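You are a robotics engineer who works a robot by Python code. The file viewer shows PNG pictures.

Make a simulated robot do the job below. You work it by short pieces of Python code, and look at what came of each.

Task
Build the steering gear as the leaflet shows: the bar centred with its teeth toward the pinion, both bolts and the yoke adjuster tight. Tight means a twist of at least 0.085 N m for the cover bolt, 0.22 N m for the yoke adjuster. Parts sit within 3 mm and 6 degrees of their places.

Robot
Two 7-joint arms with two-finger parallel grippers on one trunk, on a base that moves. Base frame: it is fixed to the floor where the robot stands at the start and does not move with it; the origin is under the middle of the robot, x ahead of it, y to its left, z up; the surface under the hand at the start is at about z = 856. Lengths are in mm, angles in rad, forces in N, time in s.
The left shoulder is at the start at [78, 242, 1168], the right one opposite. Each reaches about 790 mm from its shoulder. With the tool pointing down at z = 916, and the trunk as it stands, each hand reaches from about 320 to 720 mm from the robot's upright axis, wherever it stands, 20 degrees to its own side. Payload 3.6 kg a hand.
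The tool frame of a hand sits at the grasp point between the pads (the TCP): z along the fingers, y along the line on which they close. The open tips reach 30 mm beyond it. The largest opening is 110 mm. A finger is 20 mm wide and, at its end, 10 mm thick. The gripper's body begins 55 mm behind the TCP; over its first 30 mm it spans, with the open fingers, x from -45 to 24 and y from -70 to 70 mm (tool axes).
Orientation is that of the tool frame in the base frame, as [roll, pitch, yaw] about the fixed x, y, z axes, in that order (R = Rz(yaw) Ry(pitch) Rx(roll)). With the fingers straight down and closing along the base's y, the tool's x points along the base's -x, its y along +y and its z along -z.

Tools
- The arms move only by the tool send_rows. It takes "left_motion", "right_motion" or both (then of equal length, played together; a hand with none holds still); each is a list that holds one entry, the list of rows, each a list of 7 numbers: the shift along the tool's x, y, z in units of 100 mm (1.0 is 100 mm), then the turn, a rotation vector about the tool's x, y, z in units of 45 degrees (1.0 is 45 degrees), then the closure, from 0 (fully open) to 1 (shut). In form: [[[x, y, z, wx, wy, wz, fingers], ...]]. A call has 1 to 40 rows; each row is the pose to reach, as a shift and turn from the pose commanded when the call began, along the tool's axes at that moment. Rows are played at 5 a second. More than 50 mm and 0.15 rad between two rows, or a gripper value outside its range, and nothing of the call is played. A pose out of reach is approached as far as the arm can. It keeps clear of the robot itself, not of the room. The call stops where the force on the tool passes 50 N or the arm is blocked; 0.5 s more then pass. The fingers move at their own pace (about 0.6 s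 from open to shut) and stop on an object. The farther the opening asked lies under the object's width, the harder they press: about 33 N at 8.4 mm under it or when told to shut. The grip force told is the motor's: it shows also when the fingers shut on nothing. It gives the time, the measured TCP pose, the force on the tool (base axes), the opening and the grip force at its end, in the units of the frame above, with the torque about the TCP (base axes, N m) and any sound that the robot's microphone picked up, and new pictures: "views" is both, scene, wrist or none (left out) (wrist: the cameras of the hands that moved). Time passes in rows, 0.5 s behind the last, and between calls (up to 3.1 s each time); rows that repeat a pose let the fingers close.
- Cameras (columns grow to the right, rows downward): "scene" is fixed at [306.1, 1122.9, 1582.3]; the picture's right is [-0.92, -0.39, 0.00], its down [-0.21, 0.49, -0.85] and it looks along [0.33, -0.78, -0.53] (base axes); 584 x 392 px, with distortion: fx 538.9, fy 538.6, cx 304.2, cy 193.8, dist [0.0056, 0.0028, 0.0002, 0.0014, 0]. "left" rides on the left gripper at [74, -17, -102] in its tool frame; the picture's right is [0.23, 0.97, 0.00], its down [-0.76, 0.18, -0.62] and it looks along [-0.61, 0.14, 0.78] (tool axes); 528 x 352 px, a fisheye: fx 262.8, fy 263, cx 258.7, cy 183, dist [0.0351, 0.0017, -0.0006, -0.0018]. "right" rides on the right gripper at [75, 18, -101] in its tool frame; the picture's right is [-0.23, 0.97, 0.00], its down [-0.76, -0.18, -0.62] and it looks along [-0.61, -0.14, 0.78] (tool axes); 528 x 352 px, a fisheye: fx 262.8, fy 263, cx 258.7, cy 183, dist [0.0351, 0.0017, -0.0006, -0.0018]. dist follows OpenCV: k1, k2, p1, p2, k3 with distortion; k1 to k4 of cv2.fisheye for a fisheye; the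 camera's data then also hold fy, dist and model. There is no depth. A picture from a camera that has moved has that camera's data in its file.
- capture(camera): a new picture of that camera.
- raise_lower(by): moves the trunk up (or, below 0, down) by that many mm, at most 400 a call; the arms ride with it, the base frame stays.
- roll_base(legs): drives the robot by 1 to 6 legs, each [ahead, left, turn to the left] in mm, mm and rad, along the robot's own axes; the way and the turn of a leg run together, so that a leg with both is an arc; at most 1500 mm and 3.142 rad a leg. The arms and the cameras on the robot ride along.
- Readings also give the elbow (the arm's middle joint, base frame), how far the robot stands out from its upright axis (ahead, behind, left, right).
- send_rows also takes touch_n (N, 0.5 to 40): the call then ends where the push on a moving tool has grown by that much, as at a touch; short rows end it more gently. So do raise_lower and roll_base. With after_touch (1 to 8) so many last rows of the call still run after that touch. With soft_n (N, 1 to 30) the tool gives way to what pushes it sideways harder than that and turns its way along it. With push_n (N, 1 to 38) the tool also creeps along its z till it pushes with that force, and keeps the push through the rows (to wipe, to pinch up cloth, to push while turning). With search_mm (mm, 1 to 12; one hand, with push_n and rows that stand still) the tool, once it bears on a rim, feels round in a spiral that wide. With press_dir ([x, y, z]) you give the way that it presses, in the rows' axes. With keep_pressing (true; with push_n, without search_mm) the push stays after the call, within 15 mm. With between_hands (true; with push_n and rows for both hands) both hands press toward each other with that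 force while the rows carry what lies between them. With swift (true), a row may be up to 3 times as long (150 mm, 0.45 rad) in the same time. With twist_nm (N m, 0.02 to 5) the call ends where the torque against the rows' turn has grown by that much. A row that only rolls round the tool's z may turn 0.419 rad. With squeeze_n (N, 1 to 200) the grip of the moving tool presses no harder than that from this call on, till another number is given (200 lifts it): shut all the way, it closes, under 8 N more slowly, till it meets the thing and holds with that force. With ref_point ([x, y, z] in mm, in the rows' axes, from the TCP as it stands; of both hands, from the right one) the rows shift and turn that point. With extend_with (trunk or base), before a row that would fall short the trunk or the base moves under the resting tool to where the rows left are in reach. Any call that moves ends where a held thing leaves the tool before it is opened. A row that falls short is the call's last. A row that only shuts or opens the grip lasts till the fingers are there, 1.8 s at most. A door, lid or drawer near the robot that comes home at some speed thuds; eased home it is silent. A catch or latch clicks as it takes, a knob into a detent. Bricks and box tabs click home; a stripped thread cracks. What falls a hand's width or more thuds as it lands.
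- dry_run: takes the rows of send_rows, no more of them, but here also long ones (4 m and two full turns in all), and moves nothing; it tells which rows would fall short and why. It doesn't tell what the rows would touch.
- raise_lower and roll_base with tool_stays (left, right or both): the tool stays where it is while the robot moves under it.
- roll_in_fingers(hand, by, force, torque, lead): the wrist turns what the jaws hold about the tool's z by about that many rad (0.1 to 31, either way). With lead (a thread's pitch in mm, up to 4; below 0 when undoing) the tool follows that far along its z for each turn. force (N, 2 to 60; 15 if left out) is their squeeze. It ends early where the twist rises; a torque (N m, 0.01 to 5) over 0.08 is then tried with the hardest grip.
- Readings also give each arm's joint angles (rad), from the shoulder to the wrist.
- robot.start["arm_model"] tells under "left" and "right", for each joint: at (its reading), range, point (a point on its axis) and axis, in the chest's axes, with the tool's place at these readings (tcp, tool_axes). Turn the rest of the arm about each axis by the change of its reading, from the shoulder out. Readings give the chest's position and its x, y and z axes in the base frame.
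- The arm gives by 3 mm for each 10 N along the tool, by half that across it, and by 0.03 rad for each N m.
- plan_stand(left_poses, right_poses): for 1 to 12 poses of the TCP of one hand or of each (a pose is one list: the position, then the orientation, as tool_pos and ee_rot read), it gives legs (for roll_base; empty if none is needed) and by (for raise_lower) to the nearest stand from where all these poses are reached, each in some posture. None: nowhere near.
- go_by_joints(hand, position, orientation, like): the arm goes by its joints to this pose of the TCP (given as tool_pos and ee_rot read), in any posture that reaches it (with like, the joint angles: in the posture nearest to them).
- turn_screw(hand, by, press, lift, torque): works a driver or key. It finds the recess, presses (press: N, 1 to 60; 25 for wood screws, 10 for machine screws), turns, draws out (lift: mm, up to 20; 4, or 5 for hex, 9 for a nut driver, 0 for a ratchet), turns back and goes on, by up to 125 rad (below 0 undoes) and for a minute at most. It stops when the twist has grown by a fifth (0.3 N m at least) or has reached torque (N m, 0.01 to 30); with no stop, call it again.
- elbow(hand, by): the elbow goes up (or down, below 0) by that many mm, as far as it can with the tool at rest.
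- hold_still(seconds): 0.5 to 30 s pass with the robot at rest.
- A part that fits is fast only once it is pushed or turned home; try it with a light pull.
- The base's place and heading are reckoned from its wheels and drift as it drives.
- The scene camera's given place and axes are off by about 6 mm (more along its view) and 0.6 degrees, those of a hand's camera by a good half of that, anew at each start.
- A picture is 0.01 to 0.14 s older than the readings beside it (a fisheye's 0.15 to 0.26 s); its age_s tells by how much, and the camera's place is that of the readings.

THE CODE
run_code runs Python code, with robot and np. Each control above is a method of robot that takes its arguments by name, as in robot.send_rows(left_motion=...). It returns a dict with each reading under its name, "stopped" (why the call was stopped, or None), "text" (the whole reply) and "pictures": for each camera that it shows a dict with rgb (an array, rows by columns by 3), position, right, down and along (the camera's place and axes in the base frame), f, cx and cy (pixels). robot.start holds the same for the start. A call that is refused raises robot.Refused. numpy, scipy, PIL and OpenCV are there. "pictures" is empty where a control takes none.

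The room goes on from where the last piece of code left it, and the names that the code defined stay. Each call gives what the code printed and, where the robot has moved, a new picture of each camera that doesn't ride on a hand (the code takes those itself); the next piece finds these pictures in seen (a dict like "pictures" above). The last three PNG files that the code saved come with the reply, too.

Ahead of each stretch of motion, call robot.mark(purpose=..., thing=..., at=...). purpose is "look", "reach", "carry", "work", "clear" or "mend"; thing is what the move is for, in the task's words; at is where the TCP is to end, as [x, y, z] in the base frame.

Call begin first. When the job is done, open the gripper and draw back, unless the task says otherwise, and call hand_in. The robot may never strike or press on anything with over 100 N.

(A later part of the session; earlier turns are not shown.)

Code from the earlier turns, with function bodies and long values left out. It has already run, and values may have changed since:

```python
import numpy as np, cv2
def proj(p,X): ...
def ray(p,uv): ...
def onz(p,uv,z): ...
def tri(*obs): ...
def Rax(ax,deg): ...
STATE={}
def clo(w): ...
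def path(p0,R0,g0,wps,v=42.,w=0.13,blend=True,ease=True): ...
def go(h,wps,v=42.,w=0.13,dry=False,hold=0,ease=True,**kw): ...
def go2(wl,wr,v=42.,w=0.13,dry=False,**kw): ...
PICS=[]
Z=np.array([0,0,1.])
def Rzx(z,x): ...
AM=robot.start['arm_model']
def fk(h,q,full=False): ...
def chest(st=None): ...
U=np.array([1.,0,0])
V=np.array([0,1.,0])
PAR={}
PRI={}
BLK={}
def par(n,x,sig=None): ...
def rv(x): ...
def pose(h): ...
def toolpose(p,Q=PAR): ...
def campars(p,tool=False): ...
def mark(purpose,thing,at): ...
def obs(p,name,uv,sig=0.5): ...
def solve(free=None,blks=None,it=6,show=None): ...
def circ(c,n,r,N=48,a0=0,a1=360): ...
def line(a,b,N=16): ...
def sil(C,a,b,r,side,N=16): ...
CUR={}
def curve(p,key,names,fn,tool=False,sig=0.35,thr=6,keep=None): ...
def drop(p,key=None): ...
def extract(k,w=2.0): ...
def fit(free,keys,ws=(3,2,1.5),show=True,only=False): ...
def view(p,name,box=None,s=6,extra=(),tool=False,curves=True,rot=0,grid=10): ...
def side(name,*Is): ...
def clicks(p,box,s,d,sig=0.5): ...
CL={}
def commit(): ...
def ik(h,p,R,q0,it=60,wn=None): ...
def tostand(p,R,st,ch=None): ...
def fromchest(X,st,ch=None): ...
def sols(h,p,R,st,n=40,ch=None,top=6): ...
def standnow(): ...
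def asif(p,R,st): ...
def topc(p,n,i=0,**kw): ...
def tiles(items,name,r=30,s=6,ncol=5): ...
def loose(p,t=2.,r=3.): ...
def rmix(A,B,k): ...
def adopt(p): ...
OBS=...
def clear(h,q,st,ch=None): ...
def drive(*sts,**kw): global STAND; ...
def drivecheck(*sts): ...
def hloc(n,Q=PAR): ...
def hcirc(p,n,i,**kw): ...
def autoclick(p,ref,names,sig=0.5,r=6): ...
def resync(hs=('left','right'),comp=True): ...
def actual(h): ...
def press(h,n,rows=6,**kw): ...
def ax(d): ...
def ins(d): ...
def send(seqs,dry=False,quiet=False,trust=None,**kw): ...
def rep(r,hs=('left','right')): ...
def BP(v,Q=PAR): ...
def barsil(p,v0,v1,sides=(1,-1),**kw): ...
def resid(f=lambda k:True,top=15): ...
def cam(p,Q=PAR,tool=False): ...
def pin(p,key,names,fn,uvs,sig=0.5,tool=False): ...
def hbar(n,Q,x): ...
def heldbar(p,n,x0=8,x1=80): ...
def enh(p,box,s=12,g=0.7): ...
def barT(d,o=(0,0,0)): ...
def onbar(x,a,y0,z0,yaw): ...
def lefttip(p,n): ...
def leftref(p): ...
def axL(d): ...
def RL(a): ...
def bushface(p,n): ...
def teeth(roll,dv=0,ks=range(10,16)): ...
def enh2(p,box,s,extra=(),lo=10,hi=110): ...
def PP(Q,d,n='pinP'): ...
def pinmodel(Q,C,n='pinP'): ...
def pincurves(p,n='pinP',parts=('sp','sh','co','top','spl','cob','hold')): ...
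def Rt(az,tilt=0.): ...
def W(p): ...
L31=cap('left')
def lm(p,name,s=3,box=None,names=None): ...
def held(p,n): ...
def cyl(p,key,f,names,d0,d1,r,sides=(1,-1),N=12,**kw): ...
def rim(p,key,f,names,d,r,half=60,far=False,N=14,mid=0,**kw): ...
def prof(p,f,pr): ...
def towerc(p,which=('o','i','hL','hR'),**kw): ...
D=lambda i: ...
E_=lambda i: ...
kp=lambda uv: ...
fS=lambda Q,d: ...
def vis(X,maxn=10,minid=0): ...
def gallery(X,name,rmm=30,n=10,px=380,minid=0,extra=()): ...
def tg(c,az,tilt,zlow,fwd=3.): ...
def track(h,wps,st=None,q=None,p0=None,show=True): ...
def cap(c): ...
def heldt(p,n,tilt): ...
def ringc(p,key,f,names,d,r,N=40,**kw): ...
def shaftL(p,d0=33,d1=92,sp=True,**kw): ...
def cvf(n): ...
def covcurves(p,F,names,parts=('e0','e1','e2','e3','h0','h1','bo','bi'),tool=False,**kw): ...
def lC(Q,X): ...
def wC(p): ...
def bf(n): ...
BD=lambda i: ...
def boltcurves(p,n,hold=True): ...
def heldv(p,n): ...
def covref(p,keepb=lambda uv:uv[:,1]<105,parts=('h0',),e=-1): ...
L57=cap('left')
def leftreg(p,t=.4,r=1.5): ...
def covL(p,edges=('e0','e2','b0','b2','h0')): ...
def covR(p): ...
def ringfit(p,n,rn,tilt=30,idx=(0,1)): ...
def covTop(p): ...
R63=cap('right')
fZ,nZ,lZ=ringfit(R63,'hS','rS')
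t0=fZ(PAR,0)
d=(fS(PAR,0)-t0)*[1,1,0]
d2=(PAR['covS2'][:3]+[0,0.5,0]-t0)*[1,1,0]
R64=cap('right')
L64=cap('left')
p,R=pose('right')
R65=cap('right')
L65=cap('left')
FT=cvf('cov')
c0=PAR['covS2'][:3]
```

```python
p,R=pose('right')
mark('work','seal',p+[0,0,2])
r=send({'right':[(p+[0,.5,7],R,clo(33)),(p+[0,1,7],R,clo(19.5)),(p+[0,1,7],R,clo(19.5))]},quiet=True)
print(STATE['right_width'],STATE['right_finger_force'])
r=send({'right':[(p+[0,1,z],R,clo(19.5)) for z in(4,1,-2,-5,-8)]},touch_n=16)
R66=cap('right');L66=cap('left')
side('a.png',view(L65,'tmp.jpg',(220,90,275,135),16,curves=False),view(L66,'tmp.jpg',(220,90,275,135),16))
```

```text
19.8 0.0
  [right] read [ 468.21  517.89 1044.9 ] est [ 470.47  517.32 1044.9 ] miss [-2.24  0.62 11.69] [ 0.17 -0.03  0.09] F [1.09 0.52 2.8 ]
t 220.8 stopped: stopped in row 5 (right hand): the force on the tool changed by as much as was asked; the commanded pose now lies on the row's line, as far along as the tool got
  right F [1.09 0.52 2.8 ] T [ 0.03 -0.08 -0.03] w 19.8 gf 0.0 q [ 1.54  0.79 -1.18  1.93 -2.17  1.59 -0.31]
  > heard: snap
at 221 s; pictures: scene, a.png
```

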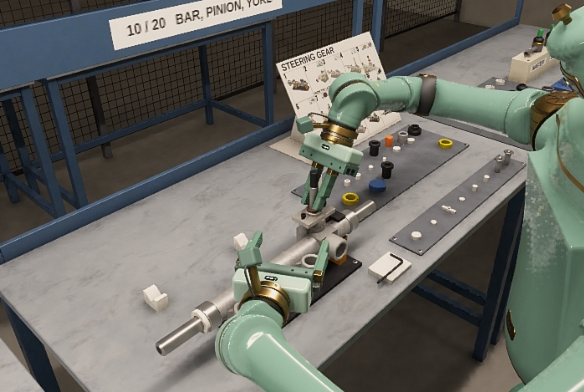

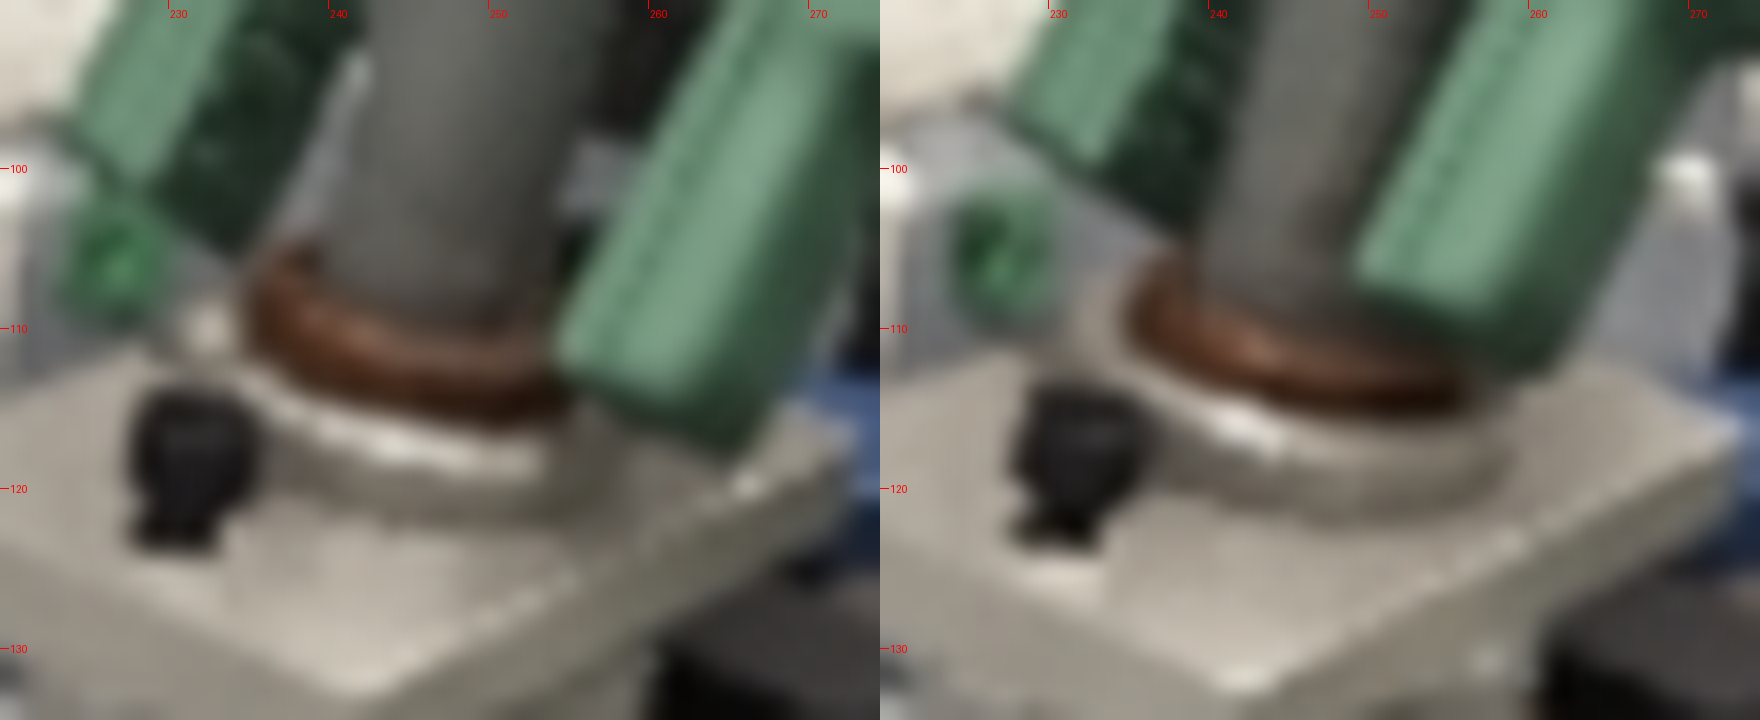

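```python
par('key',[343,383,866.3,0],[3,3,2,40]);par('keyD',[92,34,2.7],[3,3,.3])
def KF(n='key'):
    return lambda Q,X:Q[n][:3]+np.array(X,float)@rv([0,0,Q[n][3]]).T   # x: short arm, y: long arm
def keycurves(p,F,names,tool=False,parts=('L','S'),Lr=(12,88),**kw):
    names=names+['keyD']
    for s in(1,-1):
        if 'L' in parts: curve(p,'key_L%d'%s,names,lambda Q,C,s=s:sil(C,F(Q,[0,Lr[0],0]),F(Q,[0,Lr[1],0]),Q['keyD'][2],s,20),tool=tool,**kw)
        if 'S' in parts: curve(p,'key_S%d'%s,names,lambda Q,C,s=s:sil(C,F(Q,[12,0,0]),F(Q,[31,0,0]),Q['keyD'][2],s,8),tool=tool,**kw)
    if 'tl' in parts: curve(p,'key_tl',names,lambda Q,C:F(Q,line([-1.2,Q['keyD'][0],0],[1.2,Q['keyD'][0],0],4)),tool=tool,**kw)
    if 'ts' in parts: curve(p,'key_ts',names,lambda Q,C:F(Q,line([Q['keyD'][1],-1.2,0],[Q['keyD'][1],1.2,0],4)),tool=tool,**kw)
ks=[PICS[53],PICS[44],PICS[68],L31,L57]
for p_ in ks: keycurves(p_,KF(),['key'],parts=('L','S','tl','ts') if p_['id'] in(53,44) else ('L',) if p_['id']==68 else ('L','S'))
fit(['key','keyD'],lambda k:k[1].startswith('key_'),ws=(2,1.5,1))
tiles([(p_,KF()(PAR,[8,40,0])) for p_ in ks[:4]],'a.png',r=60,s=4,ncol=4)
K=KF()
for tilt in (-10,):
  for beta in (-45,-65):
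    Rk=Rt(-90+np.degrees(PAR['key'][3]*1e-3),tilt);gk=K(PAR,[0,77,0])-Rk@[0,0,22]
    Rh=Rt(beta,90+tilt);ph=np.array([400,370,1030.])-Rh@[0,0,22]
    print(beta);track('left',[(gk+[-10,40,110],rmix(pose('left')[1],Rk,.85),None),(gk+[0,0,40],Rk,None),(gk,Rk,None),(gk+[0,0,40],Rk,None),(ph,Rh,None),(ph-Rh@[0,0,50],Rh,None),([320,570,1050],Rt(-20,92),None)])
```

```text
cost 55 n 268 last step 0.01
  key [344.71 383.89 868.34  12.76] +- [0.17 0.15 0.25 1.87]
  keyD [90.74 33.32  2.38] +- [0.2  0.18 0.03]
-45
[ 334.  497. 1000.] margin (np.float64(0.0), 7, np.float64(0.0)) q [ 2.11  0.04 -1.87  1.74  2.28 -1.35  3.  ] elbow [ 143.  726. 1271.] (50, 'palm', 'pinion')
[344. 457. 930.] margin (np.float64(0.0), 7, np.float64(0.0)) q [ 2.14 -0.34 -2.09  1.52  2.35 -1.34  3.  ] elbow [ 187.  618. 1264.] (22, 'palm', 'tube')
[344. 457. 890.] margin (np.float64(0.0), 7, np.float64(0.0)) q [ 2.06 -0.38 -2.16  1.49  2.27 -1.27  3.  ] elbow [ 195.  612. 1239.] (1, 'palm', 'tube')
[344. 457. 930.] margin (np.float64(0.0), 7, np.float64(0.0)) q [ 2.15 -0.35 -2.09  1.52  2.35 -1.34  3.  ] elbow [ 187.  617. 1265.] (9, 'palm', 'tube')
[ 385.  385. 1034.] margin (np.float64(0.0), 7, np.float64(0.0)) q [ 2.45 -0.39 -2.51  1.99  2.07  1.23  2.78] elbow [ 158.  591. 1331.] (28, 'palm', 'tube')
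[ 350.  420. 1043.] margin (np.float64(0.0), 3, np.float64(0.0)) q [ 2.49 -0.29 -2.57  2.15  1.97  1.32  2.72] elbow [ 143.  616. 1348.] (72, 'palm', 'port')
[ 320  570 1050] margin (np.float64(0.0), 3, np.float64(0.0)) q [ 2.18  0.33 -2.57  2.36  1.92  1.48  2.11] elbow [  75.  802. 1271.] (85, 'palm', 'port')
-65
[ 334.  497. 1000.] margin (np.float64(0.0), 7, np.float64(0.0)) q [ 2.11  0.04 -1.87  1.74  2.28 -1.35  3.  ] elbow [ 143.  726. 1271.] (50, 'palm', 'pinion')
[344. 457. 930.] margin (np.float64(0.0), 7, np.float64(0.0)) q [ 2.14 -0.34 -2.09  1.52  2.35 -1.34  3.  ] elbow [ 187.  618. 1264.] (22, 'palm', 'tube')
[344. 457. 890.] margin (np.float64(0.0), 7, np.float64(0.0)) q [ 2.06 -0.38 -2.16  1.49  2.27 -1.27  3.  ] elbow [ 195.  612. 1239.] (1, 'palm', 'tube')
[344. 457. 930.] margin (np.float64(0.0), 7, np.float64(0.0)) q [ 2.15 -0.35 -2.09  1.52  2.35 -1.34  3.  ] elbow [ 187.  617. 1265.] (9, 'palm', 'tube')
[ 391.  390. 1034.] margin (np.float64(0.01), 7, np.float64(0.0)) q [ 1.28  0.2  -1.38  1.75  1.96 -0.5   2.58] elbow [ 106.  759. 1032.] (27, 'palm', 'tube')
[ 370.  434. 1043.] margin (np.float64(0.44), 7, np.float64(0.0)) q [ 1.26  0.34 -1.32  1.85  2.05 -0.57  2.54] elbow [  73.  790. 1032.] (37, 'palm', 'pinion')
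[ 320  570 1050] margin (np.float64(0.0), 7, np.float64(0.0)) q [ 0.23  0.07 -0.4   2.36  1.03 -1.02  3.  ] elbow [-76. 605. 854.] (57, 'palm', 'pinion')
at 221 s; pictures: a.png
```

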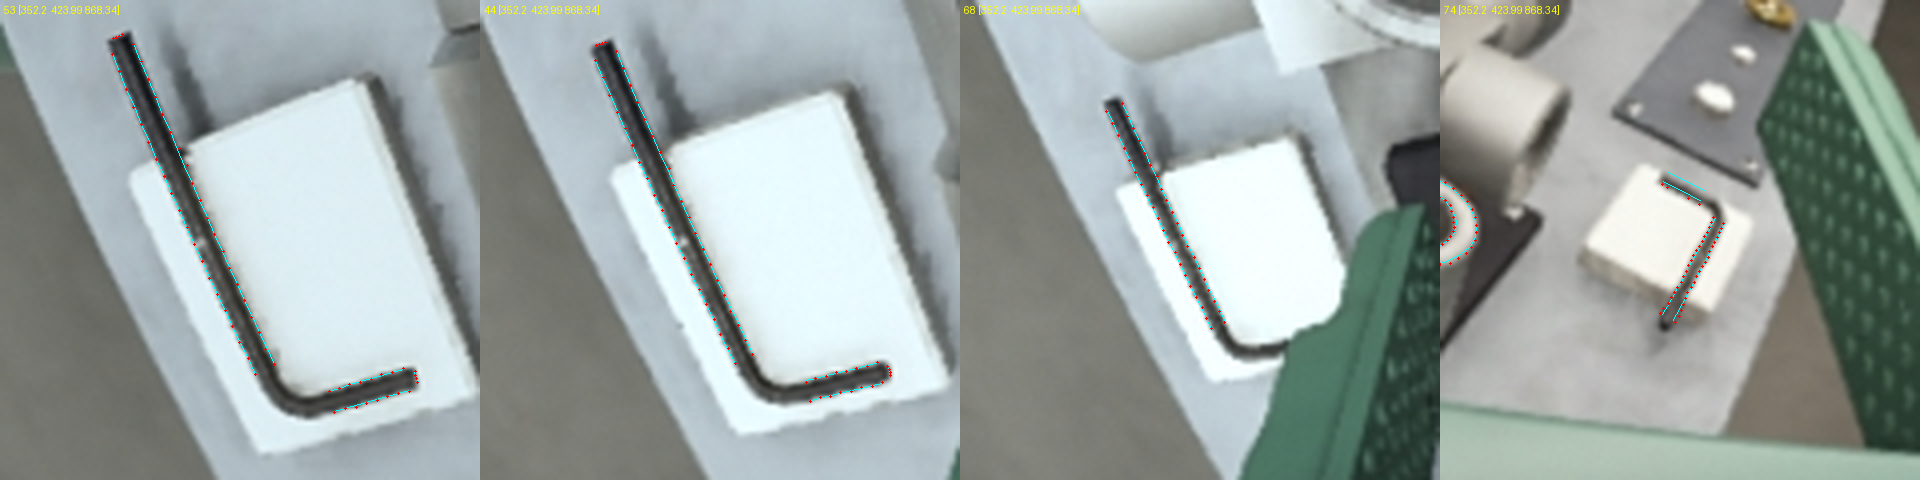

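```python
OBS['tube']=([452.5,455,945],[450,810,945],23)
def track(h,wps,st=None,q=None,p0=None,show=True,ret=False):
    st=standnow() if st is None else st;q=np.array(STATE[h+'_joint angles']) if q is None else q
    lo,hi=np.array(AM[h]['range']).T;c,C=chest();x,y,th=STATE['robot x, y, heading'];A=Rax(Z,np.degrees(th));ch=(A.T@(c-[x,y,0]),A.T@C)
    P0=p0 or pose(h);out=[]
    for w in wps:
        worst=(9,);cl=(999,)
        for p,R,g in path(*P0,0,[w],30,.1,ease=False):
            pc,Rc=tostand(p,R,st,ch);q,e=ik(h,pc,Rc,q)
            # slide along the self-motion toward more margin
            for _ in range(2):
                t,Rt_,pts,axs=fk(h,q,True);J=np.vstack([np.cross(axs,t-pts).T/300,axs.T]);n=np.linalg.svd(J)[2][-1]
                cost=lambda q:(1/(np.minimum(q-lo,hi-q)+.05)**2).sum()
                best=min([q+n*s for s in(-.06,0,.06)],key=lambda x:cost(np.clip(x,lo,hi)));q,e=ik(h,pc,Rc,np.clip(best,lo,hi))
            m=np.minimum(q-lo,hi-q);worst=min(worst,(round(float(m.min()),2),int(m.argmin())+1,round(float(e),3)));cl=min(cl,clear(h,q,st,ch)[0])
        P0=(np.array(w[0],float),w[1]);out.append(worst)
        if show: print(np.round(w[0]),'margin',worst,'q',q,'elbow',fromchest(fk(h,q,True)[2][3],st,ch).round(),cl)
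    return out if ret else q
Rkey=rv([0,0,PAR['key'][3]])
for tilt,roll in((0,0),(0,30),(15,30),(25,30),(15,15),(30,0)):
    Rk=Rkey@Rax(V,-roll)@Rt(-90,tilt);gk=K(PAR,[0,77,0])-Rk@[0,0,25]
    print(tilt,roll);track('left',[(gk-Rk@[0,0,50],Rk,None),(gk,Rk,None)])
```

```text
0 0
[344. 461. 943.] margin (0.15, 2, 0.0) q [ 2.2  -0.25 -2.11  1.58  2.42 -1.14  2.81] elbow [ 174.  642. 1283.] (32, 'palm', 'clampR')
[344. 461. 893.] margin (0.12, 2, 0.0) q [ 2.07 -0.28 -2.17  1.55  2.29 -1.09  2.85] elbow [ 187.  642. 1246.] (6, 'palm', 'tube')
0 30
[306. 460. 933.] margin (0.0, 7, 0.002) q [ 0.36 -0.32 -0.9   2.13  0.88 -2.64  2.86] elbow [ 24. 514. 884.] (63, 'palm', 'eyes')
[331. 461. 890.] margin (0.14, 2, 0.0) q [ 0.43 -0.22 -0.93  1.99  0.75 -2.31  2.74] elbow [ 24. 550. 880.] (44, 'palm', 'port')
15 30
[307. 480. 931.] margin (0.01, 7, 0.0) q [ 0.68  0.04 -0.92  2.17  1.31 -2.26  2.97] elbow [ 39. 657. 900.] (61, 'palm', 'eyes')
[332. 467. 889.] margin (0.13, 7, 0.0) q [ 0.6  -0.01 -0.93  2.02  1.09 -2.05  2.75] elbow [ 29. 634. 888.] (28, 'palm', 'port')
25 30
[309. 492. 927.] margin (0.1, 7, 0.0) q [ 1.23  0.41 -1.38  2.14  1.35 -1.36  2.9 ] elbow [  53.  800. 1024.] (54, 'palm', 'port')
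[332. 471. 888.] margin (0.15, 7, 0.0) q [ 1.03  0.29 -1.29  2.    1.25 -1.43  2.78] elbow [ 54. 757. 970.] (17, 'palm', 'port')
15 15
[325. 480. 938.] margin (0.02, 7, 0.0) q [ 2.1   0.07 -2.07  1.94  1.8  -0.79  2.98] elbow [ 139.  738. 1261.] (41, 'palm', 'port')
[337. 467. 892.] margin (0.03, 7, 0.0) q [ 2.12 -0.11 -2.25  1.84  1.75 -0.54  2.96] elbow [ 165.  691. 1263.] (7, 'palm', 'port')
30 0
[343. 498. 933.] margin (0.29, 5, 0.0) q [ 1.73  0.21 -1.77  1.63  2.28 -1.19  2.57] elbow [ 127.  779. 1155.] (3, 'palm', 'port')
[344. 473. 890.] margin (0.46, 7, 0.0) q [ 1.67  0.13 -1.84  1.59  2.2  -1.07  2.55] elbow [ 141.  760. 1136.] (-33, 'palm', 'port')
at 221 s; pictures: none, as the robot has not moved
```

```python
def chnow():
    c,C=chest();x,y,th=STATE['robot x, y, heading'];A=Rax(Z,np.degrees(th));return (A.T@(c-[x,y,0]),A.T@C)
st=standnow();ch=chnow();print(st)
Rk=Rkey@Rt(-90,-5);gk=K(PAR,[0,77,0])-Rk@[0,0,24]
o=sols('left',gk,Rk,st,n=60,ch=ch,top=8)
for pre,Rp_ in ((np.array([325,520,1060.]),Rt(-75,15)),(np.array([300,560,1080.]),Rt(-60,30))):
    print(pre);o=sols('left',pre,Rp_,st,n=60,ch=ch,top=60 and 5)
    q1=[x[1] for x in o if x[1][5]>0 and abs(x[1][4])<1.6][0];q0=np.array(STATE['left_joint angles'])
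    for t in np.linspace(0,1,9):
        q=q0+(q1-q0)*t;tp,R_,pts,_=fk('left',q,True);print('  ',q,fromchest(tp,st,ch).round(),fromchest(pts[3],st,ch).round(),clear('left',q,st,ch)[0])
```

```text
[-36.66 326.33  35.11]
   m 0.26 [ 1.5  -0.14 -1.61  1.52 -2.5   2.   -1.16] elbow [ 178.  680. 1093.]
   m 0.26 [ 1.55 -0.15 -1.65  1.52 -2.43  1.94 -1.12] elbow [ 181.  680. 1104.]
   m 0.24 [ 1.66 -0.16 -1.76  1.52 -2.23  1.77 -1.02] elbow [ 186.  679. 1135.]
   m 0.22 [ 1.74 -0.18 -1.84  1.52 -2.09  1.65 -0.96] elbow [ 189.  675. 1158.]
   m 0.19 [ 1.83 -0.21 -1.92  1.52 -1.94  1.53 -0.91] elbow [ 191.  667. 1182.]
   m 0.18 [ 1.86 -0.22 -1.96  1.52 -1.88  1.47 -0.9 ] elbow [ 192.  663. 1191.]
   m 0.16 [ 1.92 -0.24 -2.01  1.52 -1.79  1.4  -0.88] elbow [ 192.  656. 1205.]
   m 0.13 [ 1.96 -0.27 -2.06  1.52 -1.71  1.33 -0.87] elbow [ 192.  648. 1217.]
[ 325.  520. 1060.]
   m 0.64 [ 2.    0.24 -1.61  1.77 -1.67  1.55 -0.87] elbow [ 114.  778. 1244.]
   m 0.63 [ 1.89  0.23 -1.48  1.77 -1.82  1.7  -0.89] elbow [ 119.  781. 1213.]
   m 0.63 [ 2.06  0.23 -1.68  1.77 -1.58  1.47 -0.87] elbow [ 110.  774. 1261.]
   m 0.62 [ 2.12  0.22 -1.75  1.77 -1.49  1.4  -0.87] elbow [ 107.  769. 1277.]
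   m 0.62 [ 1.8   0.22 -1.39  1.77 -1.95  1.82 -0.93] elbow [ 124.  781. 1190.]
   [ 0.95  0.47 -0.58  1.43  2.66 -1.43  2.32] [ 366.  698. 1058.] [ -2. 800. 979.] (63, 'palm', 'eyes')
   [ 1.09  0.44 -0.72  1.47  2.13 -1.07  1.92] [ 438.  697. 1060.] [  26.  805. 1006.] (58, 'palm', 'eyes')
   [ 1.23  0.41 -0.85  1.52  1.6  -0.7   1.53] [ 492.  702. 1108.] [  51.  809. 1037.] (66, 'palm', 'clampL')
   [ 1.36  0.38 -0.99  1.56  1.07 -0.34  1.13] [ 511.  675. 1195.] [  72.  810. 1070.] (121, 'cam', 'pinion')
   [ 1.5   0.35 -1.13  1.6   0.54  0.02  0.73] [ 486.  597. 1271.] [  89.  808. 1107.] (105, 'cam', 'pinion')
   [ 1.64  0.32 -1.27  1.64  0.01  0.38  0.33] [ 427.  496. 1282.] [ 101.  804. 1145.] (111, 'cam', 'pinion')
   [ 1.78  0.29 -1.4   1.68 -0.52  0.75 -0.07] [ 365.  430. 1218.] [ 109.  797. 1183.] (100, 'palm', 'pinion')
   [ 1.92  0.26 -1.54  1.73 -1.05  1.11 -0.47] [ 328.  440. 1123.] [ 112.  787. 1222.] (80, 'palm', 'pinion')
   [ 2.06  0.23 -1.68  1.77 -1.58  1.47 -0.87] [ 325.  520. 1060.] [ 110.  774. 1261.] (73, 'palm', 'pinion')
[ 300.  560. 1080.]
   m 0.52 [ 2.26  0.5  -1.9   2.   -1.24  0.99 -0.64] elbow [  29.  818. 1299.]
   m 0.52 [ 2.17  0.52 -1.79  2.   -1.36  1.08 -0.61] elbow [  32.  827. 1277.]
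   m 0.52 [ 2.07  0.54 -1.69  2.   -1.47  1.17 -0.59] elbow [  36.  834. 1254.]
   m 0.52 [ 2.    0.54 -1.6   2.   -1.55  1.25 -0.59] elbow [  39.  838. 1236.]
   m 0.52 [ 1.93  0.54 -1.52  2.   -1.62  1.32 -0.59] elbow [  42.  840. 1220.]
   [ 0.95  0.47 -0.58  1.43  2.66 -1.43  2.32] [ 366.  698. 1058.] [ -2. 800. 979.] (63, 'palm', 'eyes')
   [ 1.11  0.48 -0.74  1.5   2.17 -1.13  1.95] [ 425.  692. 1061.] [  21.  813. 1014.] (68, 'palm', 'eyes')
   [ 1.27  0.48 -0.91  1.57  1.68 -0.83  1.58] [ 470.  698. 1101.] [  39.  823. 1052.] (70, 'palm', 'eyes')
   [ 1.44  0.48 -1.07  1.64  1.19 -0.52  1.21] [ 490.  682. 1173.] [  52.  830. 1093.] (132, 'palm', 'clampL')
   [ 1.6   0.49 -1.24  1.71  0.71 -0.22  0.84] [ 476.  626. 1241.] [  59.  834. 1135.] (134, 'cam', 'pinion')
   [ 1.77  0.49 -1.4   1.78  0.22  0.08  0.47] [ 433.  549. 1263.] [  60.  835. 1178.] (130, 'palm', 'pinion')
   [ 1.93  0.49 -1.57  1.85 -0.27  0.38  0.1 ] [ 377.  491. 1223.] [  55.  832. 1220.] (119, 'palm', 'pinion')
   [ 2.09  0.5  -1.73  1.93 -0.76  0.68 -0.27] [ 329.  492. 1146.] [  45.  827. 1261.] (121, 'palm', 'pinion')
   [ 2.26  0.5  -1.9   2.   -1.24  0.99 -0.64] [ 300.  560. 1080.] [  29.  818. 1299.] (141, 'palm', 'pinion')
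at 221 s; pictures: none, as the robot has not moved
```

```python
o=sols('left',gk,Rk,st,n=150,ch=ch,top=0)
for m,q,el in sorted([x for x in o if x[1][5]<0],key=lambda x:x[2][2])[::3]: print('  %.2f'%m,q,el.round())
p,R=pose('left')
wl=[(gk+[-10,70,150],rmix(R,Rk,.7),clo(40)),(gk+[0,0,45],Rk,clo(24))]
pr,Rr=pose('right');Rw=Rt(30,0)
wr=[(pr+Rr@[-18,0,-38],Rr,None),(np.array([560,350,1140.]),Rw,clo(30))]
go2(wl+[(gk,Rk,None)],wr,dry=True)
```

```text
0.00 [ 1.03 -0.23 -1.15  1.52  2.01 -2.86 -2.62] [142. 624. 981.]
  0.00 [ 1.04 -0.23 -1.16  1.52  2.01 -2.86 -2.63] [142. 624. 981.]
  0.00 [ 1.54 -0.15 -1.64  1.52  1.97 -1.95 -3.  ] [ 180.  680. 1102.]
  0.00 [ 1.55 -0.15 -1.65  1.52  1.97 -1.93 -3.  ] [ 181.  680. 1104.]
  0.00 [ 1.55 -0.15 -1.65  1.52  1.97 -1.93 -3.  ] [ 181.  680. 1104.]
  0.00 [ 1.99 -0.28 -2.08  1.52  2.2  -1.29  3.  ] [ 192.  643. 1224.]
  0.00 [ 1.99 -0.28 -2.08  1.52  2.2  -1.29  3.  ] [ 192.  643. 1224.]
  0.00 [ 1.99 -0.28 -2.08  1.52  2.2  -1.29  3.  ] [ 192.  643. 1224.]
  0.00 [ 1.99 -0.28 -2.08  1.52  2.2  -1.29  3.  ] [ 192.  643. 1224.]
  0.00 [ 1.99 -0.28 -2.08  1.52  2.2  -1.29  3.  ] [ 192.  643. 1225.]
  0.00 [ 1.99 -0.28 -2.09  1.52  2.21 -1.29  3.  ] [ 192.  643. 1225.]
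  0.00 [ 2.   -0.29 -2.09  1.52  2.21 -1.28  3.  ] [ 192.  642. 1226.]
  0.01 [ 2.01 -0.29 -2.1   1.52  2.22 -1.27  2.99] [ 192.  641. 1228.]
  0.00 [ 2.18 -0.4  -2.26  1.52  2.41 -1.04  2.81] [ 188.  602. 1266.]
  0.00 [ 2.18 -0.4  -2.26  1.52  2.41 -1.04  2.81] [ 188.  602. 1266.]
  0.00 [ 2.18 -0.4  -2.26  1.52  2.41 -1.04  2.81] [ 188.  602. 1266.]
every row is in reach
at 221 s; pictures: scene
```

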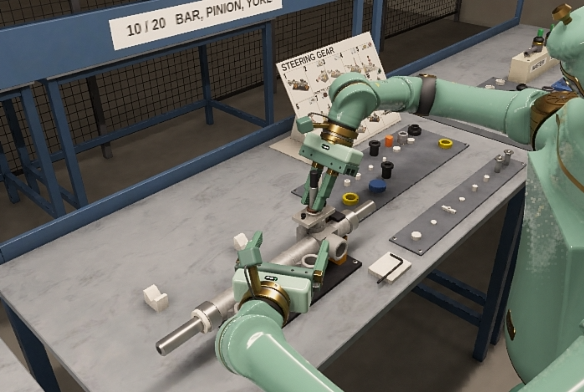

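```python
def handover(beta,G):
    A=Rax(Z,beta+90)@Rax(U,-90)@Rkey.T      # turns the key from its block pose to tip down
    Rh=A@Rk;return np.array(G,float)-Rh@[0,0,24],Rh,A
GH=np.array([385,335,1040.])
ph,Rh,A_=handover(-78,GH);print(Rh,ph)
Rr2=Rt(12,0);pr2=GH+[0,0,77+2]
sl=path(*pose('left'),0,wl+[(gk,Rk,None),(gk+[0,0,45],Rk,None),(ph,Rh,None)],60,.22,ease=False)
sr=path(*pose('right'),0,wr+[(pr2+[0,0,60],Rr2,None),(pr2,Rr2,None)],60,.22,ease=False)
sr=sr[:-2];sr=sr[:7]+[sr[6]]*(len(sl)-len(sr)+1)+sr[7:]+[(pr2,Rr2,0)]
print(len(sl),len(sr))
send({'left':sl,'right':sr},dry=True)
track('left',wl+[(gk,Rk,None),(gk+[0,0,45],Rk,None),(ph,Rh,None),(ph-Rh@[0,0,50],Rh,None),([345,640,1060],Rt(-48,92),None)]);
```

```text
[[ 0.02 -0.98  0.21]
 [-0.09 -0.21 -0.97]
 [ 1.    0.   -0.09]] [ 380.03  358.39 1042.09]
17 19
every row is in reach
[ 334.  529. 1042.] margin (0.24, 7, 0.0) q [ 2.09  0.31 -1.81  1.81  2.38 -1.15  2.77] elbow [  92.  791. 1264.] (67, 'palm', 'eyes')
[344. 459. 937.] margin (0.09, 2, 0.0) q [ 2.2  -0.31 -2.12  1.55  2.41 -1.21  2.89] elbow [ 180.  624. 1280.] (30, 'palm', 'clampR')
[344. 459. 892.] margin (0.07, 2, 0.0) q [ 2.08 -0.33 -2.17  1.52  2.29 -1.17  2.92] elbow [ 191.  626. 1245.] (5, 'palm', 'tube')
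[344. 459. 937.] margin (0.07, 2, 0.0) q [ 2.2  -0.31 -2.12  1.55  2.41 -1.2   2.88] elbow [ 179.  624. 1280.] (16, 'palm', 'tube')
[ 380.  358. 1042.] margin (0.13, 2, 0.0) q [ 1.14  0.06 -1.22  1.6   2.27 -0.84  2.33] elbow [116. 715. 997.] (33, 'palm', 'clampR')
[ 370.  407. 1046.] margin (0.51, 2, 0.0) q [ 1.09  0.16 -1.11  1.66  2.31 -0.98  2.37] elbow [ 91. 736. 987.] (35, 'palm', 'pinion')
[ 345  640 1060] margin (0.56, 5, 0.0) q [ 0.79  0.6  -0.65  1.87  2.29 -0.87  2.35] elbow [-56. 803. 961.] (33, 'palm', 'pinion')
at 221 s; pictures: scene
```

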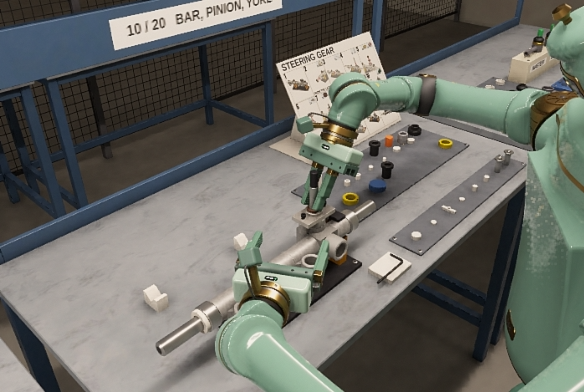

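```python
pr,Rr=pose('right');p,R=pose('left')
wl=[(gk+[-10,70,150],rmix(R,Rk,.7),clo(40)),(gk+[0,0,40],Rk,clo(22))]
wr=[(pr+Rr@[-18,0,-38],Rr,clo(34)),(np.array([540,335,1160.]),Rt(20,0),clo(30))]
mark('reach','hex key',gk)
r=go2(wl,wr)
L67=cap('left');loose(L67,2,2)
kl=lambda F:[F(PAR,[[33.3,0,0],[0,0,0],[0,90.7,0]])]
view(L67,'a.png',(100,0,420,260),4.5,extra=kl(K))
```

```text
[left] read [342.13 458.6  931.52] est [343.27 458.73 932.03] miss [-1.62 -0.17 -0.73] [ 0.28  0.14 -0.12] F [0.01 0.54 0.3 ]
  [right] read [ 538.42  335.08 1158.6 ] est [ 539.53  335.03 1159.58] miss [-1.57  0.1  -1.4 ] [ 0.04  0.17 -0.08] F [0.6  0.12 0.  ]
t 224.7 stopped: None
  left F [0.01 0.54 0.3 ] T [-0.03 -0.02 -0.01] w 21.7 gf 0.0 q [ 2.07 -0.26 -2.02  1.56  2.28 -1.35  3.01]
  right F [0.6  0.12 0.  ] T [-0.01 -0.03  0.  ] w 31.2 gf 0.1 q [ 2.09  0.98 -1.46  1.7  -2.32  2.52  0.04]
at 225 s; pictures: scene, a.png
```

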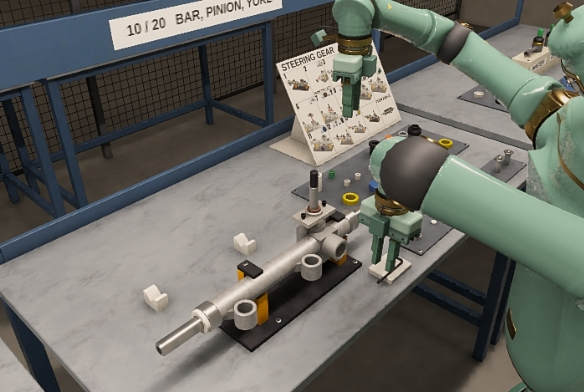

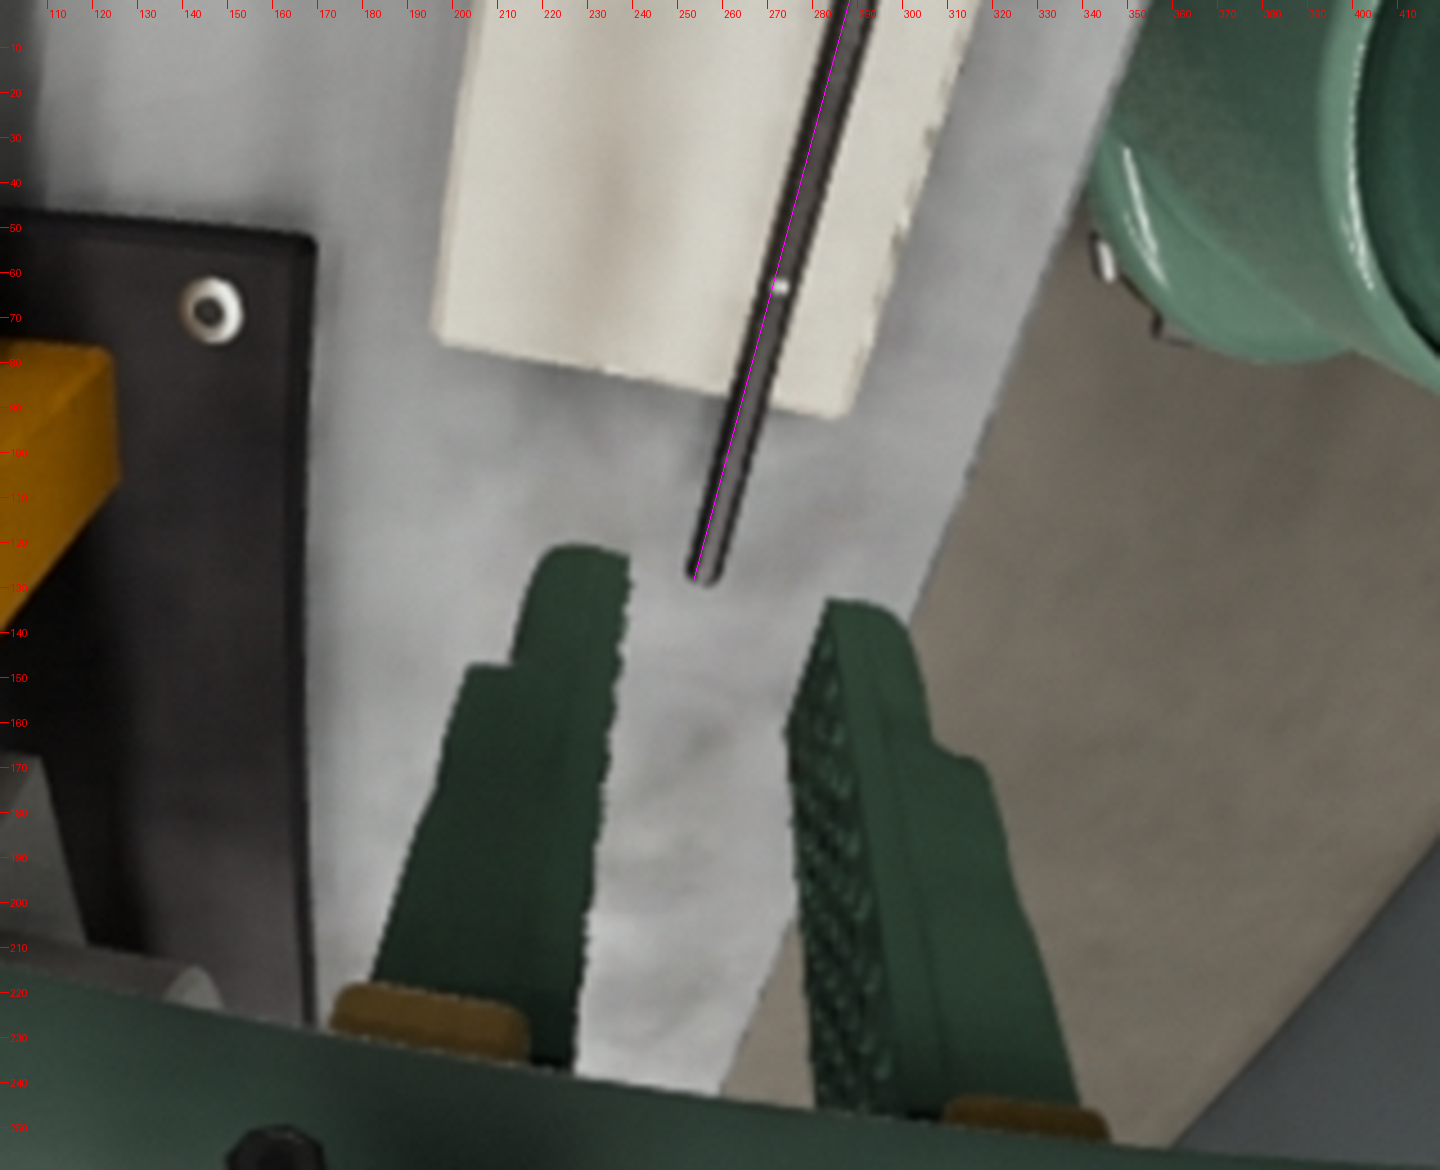

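```python
import inspect
print(PAR['key'],PAR['keyD'],PAR.get('e%d'%L67['id']),PRI['e%d'%L67['id']])
print([k for k in PAR if not k[0]=='e'])
print(CL['psNR'].keys(),L67['id'])
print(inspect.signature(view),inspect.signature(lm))
lm(L67,'a.png',2)
```

```text
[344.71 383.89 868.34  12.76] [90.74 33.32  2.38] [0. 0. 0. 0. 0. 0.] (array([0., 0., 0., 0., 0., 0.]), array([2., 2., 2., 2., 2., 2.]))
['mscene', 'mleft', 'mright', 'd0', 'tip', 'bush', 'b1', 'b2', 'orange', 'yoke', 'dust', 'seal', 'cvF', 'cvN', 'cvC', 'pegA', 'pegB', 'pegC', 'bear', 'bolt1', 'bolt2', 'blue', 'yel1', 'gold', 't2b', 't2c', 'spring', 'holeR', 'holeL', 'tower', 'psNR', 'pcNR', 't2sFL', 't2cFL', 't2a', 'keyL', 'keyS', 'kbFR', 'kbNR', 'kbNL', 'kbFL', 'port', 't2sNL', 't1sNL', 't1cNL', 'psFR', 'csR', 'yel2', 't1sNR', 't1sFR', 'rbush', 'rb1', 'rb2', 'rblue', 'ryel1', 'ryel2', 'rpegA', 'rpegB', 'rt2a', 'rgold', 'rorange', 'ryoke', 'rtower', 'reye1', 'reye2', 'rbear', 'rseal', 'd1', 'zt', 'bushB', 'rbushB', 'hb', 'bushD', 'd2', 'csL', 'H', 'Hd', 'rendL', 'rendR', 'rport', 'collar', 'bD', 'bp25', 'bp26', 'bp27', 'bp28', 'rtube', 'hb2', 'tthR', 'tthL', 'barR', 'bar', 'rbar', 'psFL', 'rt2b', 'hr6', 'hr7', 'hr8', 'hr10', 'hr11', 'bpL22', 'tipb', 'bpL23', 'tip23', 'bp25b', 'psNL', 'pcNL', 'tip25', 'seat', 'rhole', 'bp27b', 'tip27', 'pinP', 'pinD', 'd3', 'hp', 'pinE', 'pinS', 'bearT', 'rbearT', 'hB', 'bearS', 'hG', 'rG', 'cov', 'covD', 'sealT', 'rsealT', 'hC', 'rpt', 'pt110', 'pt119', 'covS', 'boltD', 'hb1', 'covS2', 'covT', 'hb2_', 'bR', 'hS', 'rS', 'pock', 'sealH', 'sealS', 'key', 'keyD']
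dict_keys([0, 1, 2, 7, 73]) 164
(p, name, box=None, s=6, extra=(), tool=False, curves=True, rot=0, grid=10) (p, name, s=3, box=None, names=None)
at 225 s; pictures: a.png
```

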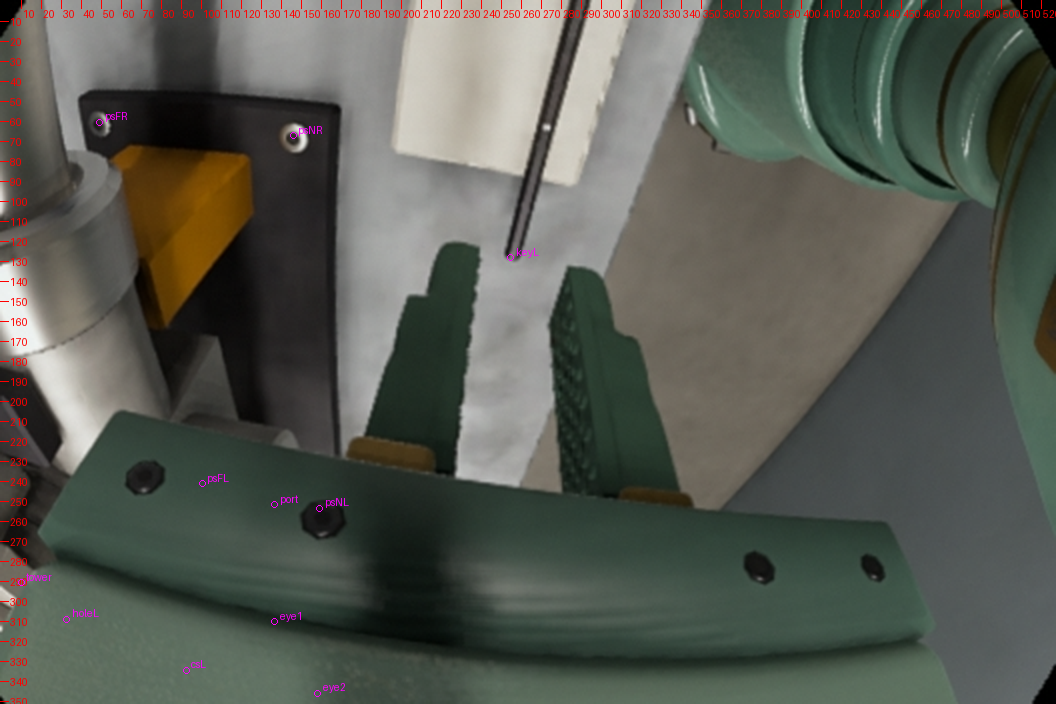

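```python
box=(30,40,330,150)
keycurves(L67,K,['key'],parts=('L','tl'),Lr=(30,88))
clicks(L67,(0,0),2,{'psNR':(293.5,138.5),'psFR':(99,124)},0.7)
fit(['e%d'%L67['id']],lambda k: True if k[0]==L67['id'] else False)
print(PAR['e%d'%L67['id']])
view(L67,'a.png',(200,0,330,150),6)
```

```text
cost 2 n 3 last step 0.01
[-6.66 -0.09  0.48 -0.01  0.42 -0.11]
at 225 s; pictures: a.png
```

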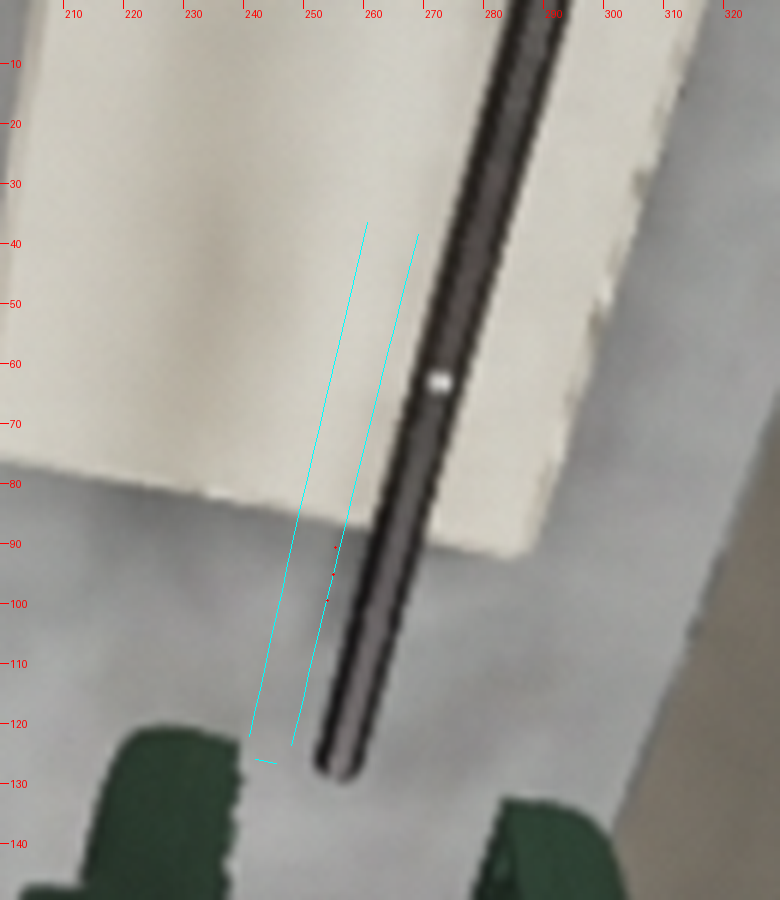

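```python
i=L67['id'];PAR['e%d'%i][:]=0
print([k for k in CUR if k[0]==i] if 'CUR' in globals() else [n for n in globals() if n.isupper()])
import dis
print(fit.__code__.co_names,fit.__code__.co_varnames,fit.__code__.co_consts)
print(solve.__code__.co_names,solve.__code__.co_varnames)
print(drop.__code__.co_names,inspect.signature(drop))
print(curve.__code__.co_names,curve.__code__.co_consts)
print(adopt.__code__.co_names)
```

```text
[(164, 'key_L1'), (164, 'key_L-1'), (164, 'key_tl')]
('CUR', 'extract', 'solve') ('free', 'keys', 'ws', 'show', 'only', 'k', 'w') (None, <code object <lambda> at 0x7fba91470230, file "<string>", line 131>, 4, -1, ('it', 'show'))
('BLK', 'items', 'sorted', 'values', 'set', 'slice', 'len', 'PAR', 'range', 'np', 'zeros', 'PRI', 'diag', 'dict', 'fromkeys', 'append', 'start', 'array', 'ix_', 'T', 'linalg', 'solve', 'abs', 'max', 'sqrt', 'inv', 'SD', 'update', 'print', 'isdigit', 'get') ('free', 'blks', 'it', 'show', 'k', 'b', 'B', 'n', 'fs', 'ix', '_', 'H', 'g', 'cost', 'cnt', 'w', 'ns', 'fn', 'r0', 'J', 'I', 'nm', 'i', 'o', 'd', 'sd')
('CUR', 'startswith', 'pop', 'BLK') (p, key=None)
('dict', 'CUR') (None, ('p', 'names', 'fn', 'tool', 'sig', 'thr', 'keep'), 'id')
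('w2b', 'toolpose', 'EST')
at 225 s; pictures: none, as the robot has not moved
```

```python
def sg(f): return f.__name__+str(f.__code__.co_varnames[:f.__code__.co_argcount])
print([k for k in BLK if str(i) in str(k)])
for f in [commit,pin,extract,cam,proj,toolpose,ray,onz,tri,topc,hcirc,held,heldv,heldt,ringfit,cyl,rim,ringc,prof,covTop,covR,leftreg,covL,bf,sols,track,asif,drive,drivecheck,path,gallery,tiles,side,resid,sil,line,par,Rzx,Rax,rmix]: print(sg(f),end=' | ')
print()
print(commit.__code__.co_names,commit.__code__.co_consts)
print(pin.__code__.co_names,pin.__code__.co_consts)
```

```text
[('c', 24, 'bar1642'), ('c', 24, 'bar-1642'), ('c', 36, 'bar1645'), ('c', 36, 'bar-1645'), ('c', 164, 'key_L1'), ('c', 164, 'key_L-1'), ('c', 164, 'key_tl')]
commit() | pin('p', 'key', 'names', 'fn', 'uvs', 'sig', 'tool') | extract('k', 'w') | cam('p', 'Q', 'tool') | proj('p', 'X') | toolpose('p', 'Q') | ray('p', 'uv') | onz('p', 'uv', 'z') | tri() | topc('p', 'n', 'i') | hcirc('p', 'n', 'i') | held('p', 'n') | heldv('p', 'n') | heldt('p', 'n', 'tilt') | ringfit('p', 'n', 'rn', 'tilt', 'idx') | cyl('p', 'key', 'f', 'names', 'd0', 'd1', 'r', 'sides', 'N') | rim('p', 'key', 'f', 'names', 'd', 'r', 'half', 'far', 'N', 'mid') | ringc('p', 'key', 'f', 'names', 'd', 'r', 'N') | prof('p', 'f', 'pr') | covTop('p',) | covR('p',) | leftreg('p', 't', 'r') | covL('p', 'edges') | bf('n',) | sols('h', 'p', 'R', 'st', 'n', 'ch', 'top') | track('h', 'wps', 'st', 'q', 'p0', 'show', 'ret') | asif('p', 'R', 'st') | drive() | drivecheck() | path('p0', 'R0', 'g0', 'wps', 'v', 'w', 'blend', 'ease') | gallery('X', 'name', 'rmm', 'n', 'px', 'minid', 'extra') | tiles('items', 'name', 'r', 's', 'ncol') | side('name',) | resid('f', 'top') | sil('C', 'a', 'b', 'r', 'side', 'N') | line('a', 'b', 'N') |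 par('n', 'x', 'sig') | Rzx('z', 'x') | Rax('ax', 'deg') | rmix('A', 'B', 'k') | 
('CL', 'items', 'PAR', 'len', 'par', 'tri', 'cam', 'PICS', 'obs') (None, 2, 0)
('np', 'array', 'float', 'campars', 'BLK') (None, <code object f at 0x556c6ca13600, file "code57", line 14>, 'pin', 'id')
at 225 s; pictures: none, as the robot has not moved
```

```python
drop(L67)
e='e%d'%i
pin(L67,'s',[],lambda Q:np.array([Q['psNR'],Q['psFR']]),[(146.25,68.75),(49,61.5)],0.7,False)
pin(L67,'k',[],lambda Q:K(Q,[[0,Q['keyD'][0]-1.5,0]]),[(255.3,126.3)],0.7,False)
solve([e]);print(PAR[e])
keycurves(L67,K,['key'],parts=('L',),Lr=(30,86))
for w in (2,1.5):
    for k in [k for k in CUR if k[0]==i]: extract(k,w)
    solve([e])
print(PAR[e])
view(L67,'a.png',(200,0,330,150),6)
print(pose('left')[0],toolpose(L67,PAR)[0],gk)
```

```text
Traceback (most recent call last):
  File "code178", line 5, in <module>
    solve([e]);print(PAR[e])
    ~~~~~^^^^^
  File "code57", line 15, in f
    C=cam(p,Q,tool);P_=proj(C,fn(Q,C));o=[]
                              ~~^^^^^
TypeError: <lambda>() takes 1 positional argument but 2 were given
at 225 s; pictures: none, as the robot has not moved
```

```python
pin(L67,'s',[],lambda Q,C:np.array([Q['psNR'],Q['psFR']]),[(146.25,68.75),(49,61.5)],0.7,False)
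pin(L67,'k',[],lambda Q,C:K(Q,[[0,Q['keyD'][0]-1.5,0]]),[(255.3,126.3)],0.7,False)
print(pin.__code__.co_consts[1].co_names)
try:
    solve([e]);print(PAR[e])
except Exception as ex: print(ex)
```

```text
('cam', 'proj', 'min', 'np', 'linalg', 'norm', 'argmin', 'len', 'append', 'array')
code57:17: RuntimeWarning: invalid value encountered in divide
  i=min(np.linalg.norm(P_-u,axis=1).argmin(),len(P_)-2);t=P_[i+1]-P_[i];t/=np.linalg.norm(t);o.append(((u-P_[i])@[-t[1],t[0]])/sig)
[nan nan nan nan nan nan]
at 225 s; pictures: none, as the robot has not moved
```

```python
PAR[e][:]=0
for k in [k for k in BLK if k[0]=='pin' and k[1]==i]: BLK.pop(k)
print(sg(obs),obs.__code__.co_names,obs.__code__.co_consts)
k0=[k for k in BLK if k[0]=='pin'][0];print(k0,BLK[k0])
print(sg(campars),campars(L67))
print([k for k in BLK if k[0] not in('pin','c')][:5])
print(any(np.isnan(v).any() for v in PAR.values()))
```

```text
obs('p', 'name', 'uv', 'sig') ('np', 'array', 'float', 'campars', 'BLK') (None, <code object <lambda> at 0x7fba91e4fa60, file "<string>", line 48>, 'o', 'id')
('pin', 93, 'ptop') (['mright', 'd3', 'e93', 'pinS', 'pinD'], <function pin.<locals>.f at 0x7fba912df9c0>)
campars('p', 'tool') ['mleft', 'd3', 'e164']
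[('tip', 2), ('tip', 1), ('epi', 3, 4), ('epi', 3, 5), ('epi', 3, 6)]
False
at 225 s; pictures: none, as the robot has not moved
```

```python
def pts(p,key,names,fn,uvs,sig=0.6,tool=False):
    uvs=np.array(uvs,float)
    BLK[('pt',p['id'],key)]=(campars(p,tool)+names,lambda Q:((proj(cam(p,Q,tool),np.array(fn(Q),float))-uvs)/sig).ravel())
pts(L67,'s',[],lambda Q:[Q['psNR'],Q['psFR']],[(146.25,68.75),(49,61.5)],0.7)
pts(L67,'k',[],lambda Q:K(Q,[[0,Q['keyD'][0]-1.5,0]]),[(255.3,126.3)],0.7)
solve([e]);print(PAR[e])
keycurves(L67,K,['key'],parts=('L',),Lr=(30,86))
for w in (2,1.5):
    for k in [k for k in CUR if k[0]==i]: extract(k,w)
    solve([e])
print(PAR[e])
view(L67,'a.png',(200,0,330,150),6)
print(pose('left')[0],toolpose(L67,PAR)[0],gk)
```

```text
[ 0.5  -0.03 -0.46  0.09  0.85 -1.29]
[ 0.9   0.47 -1.61  0.22  0.32 -1.42]
[343.27 458.73 932.03] [344.16 459.21 930.42] [343.75 458.79 892.25]
at 225 s; pictures: a.png
```

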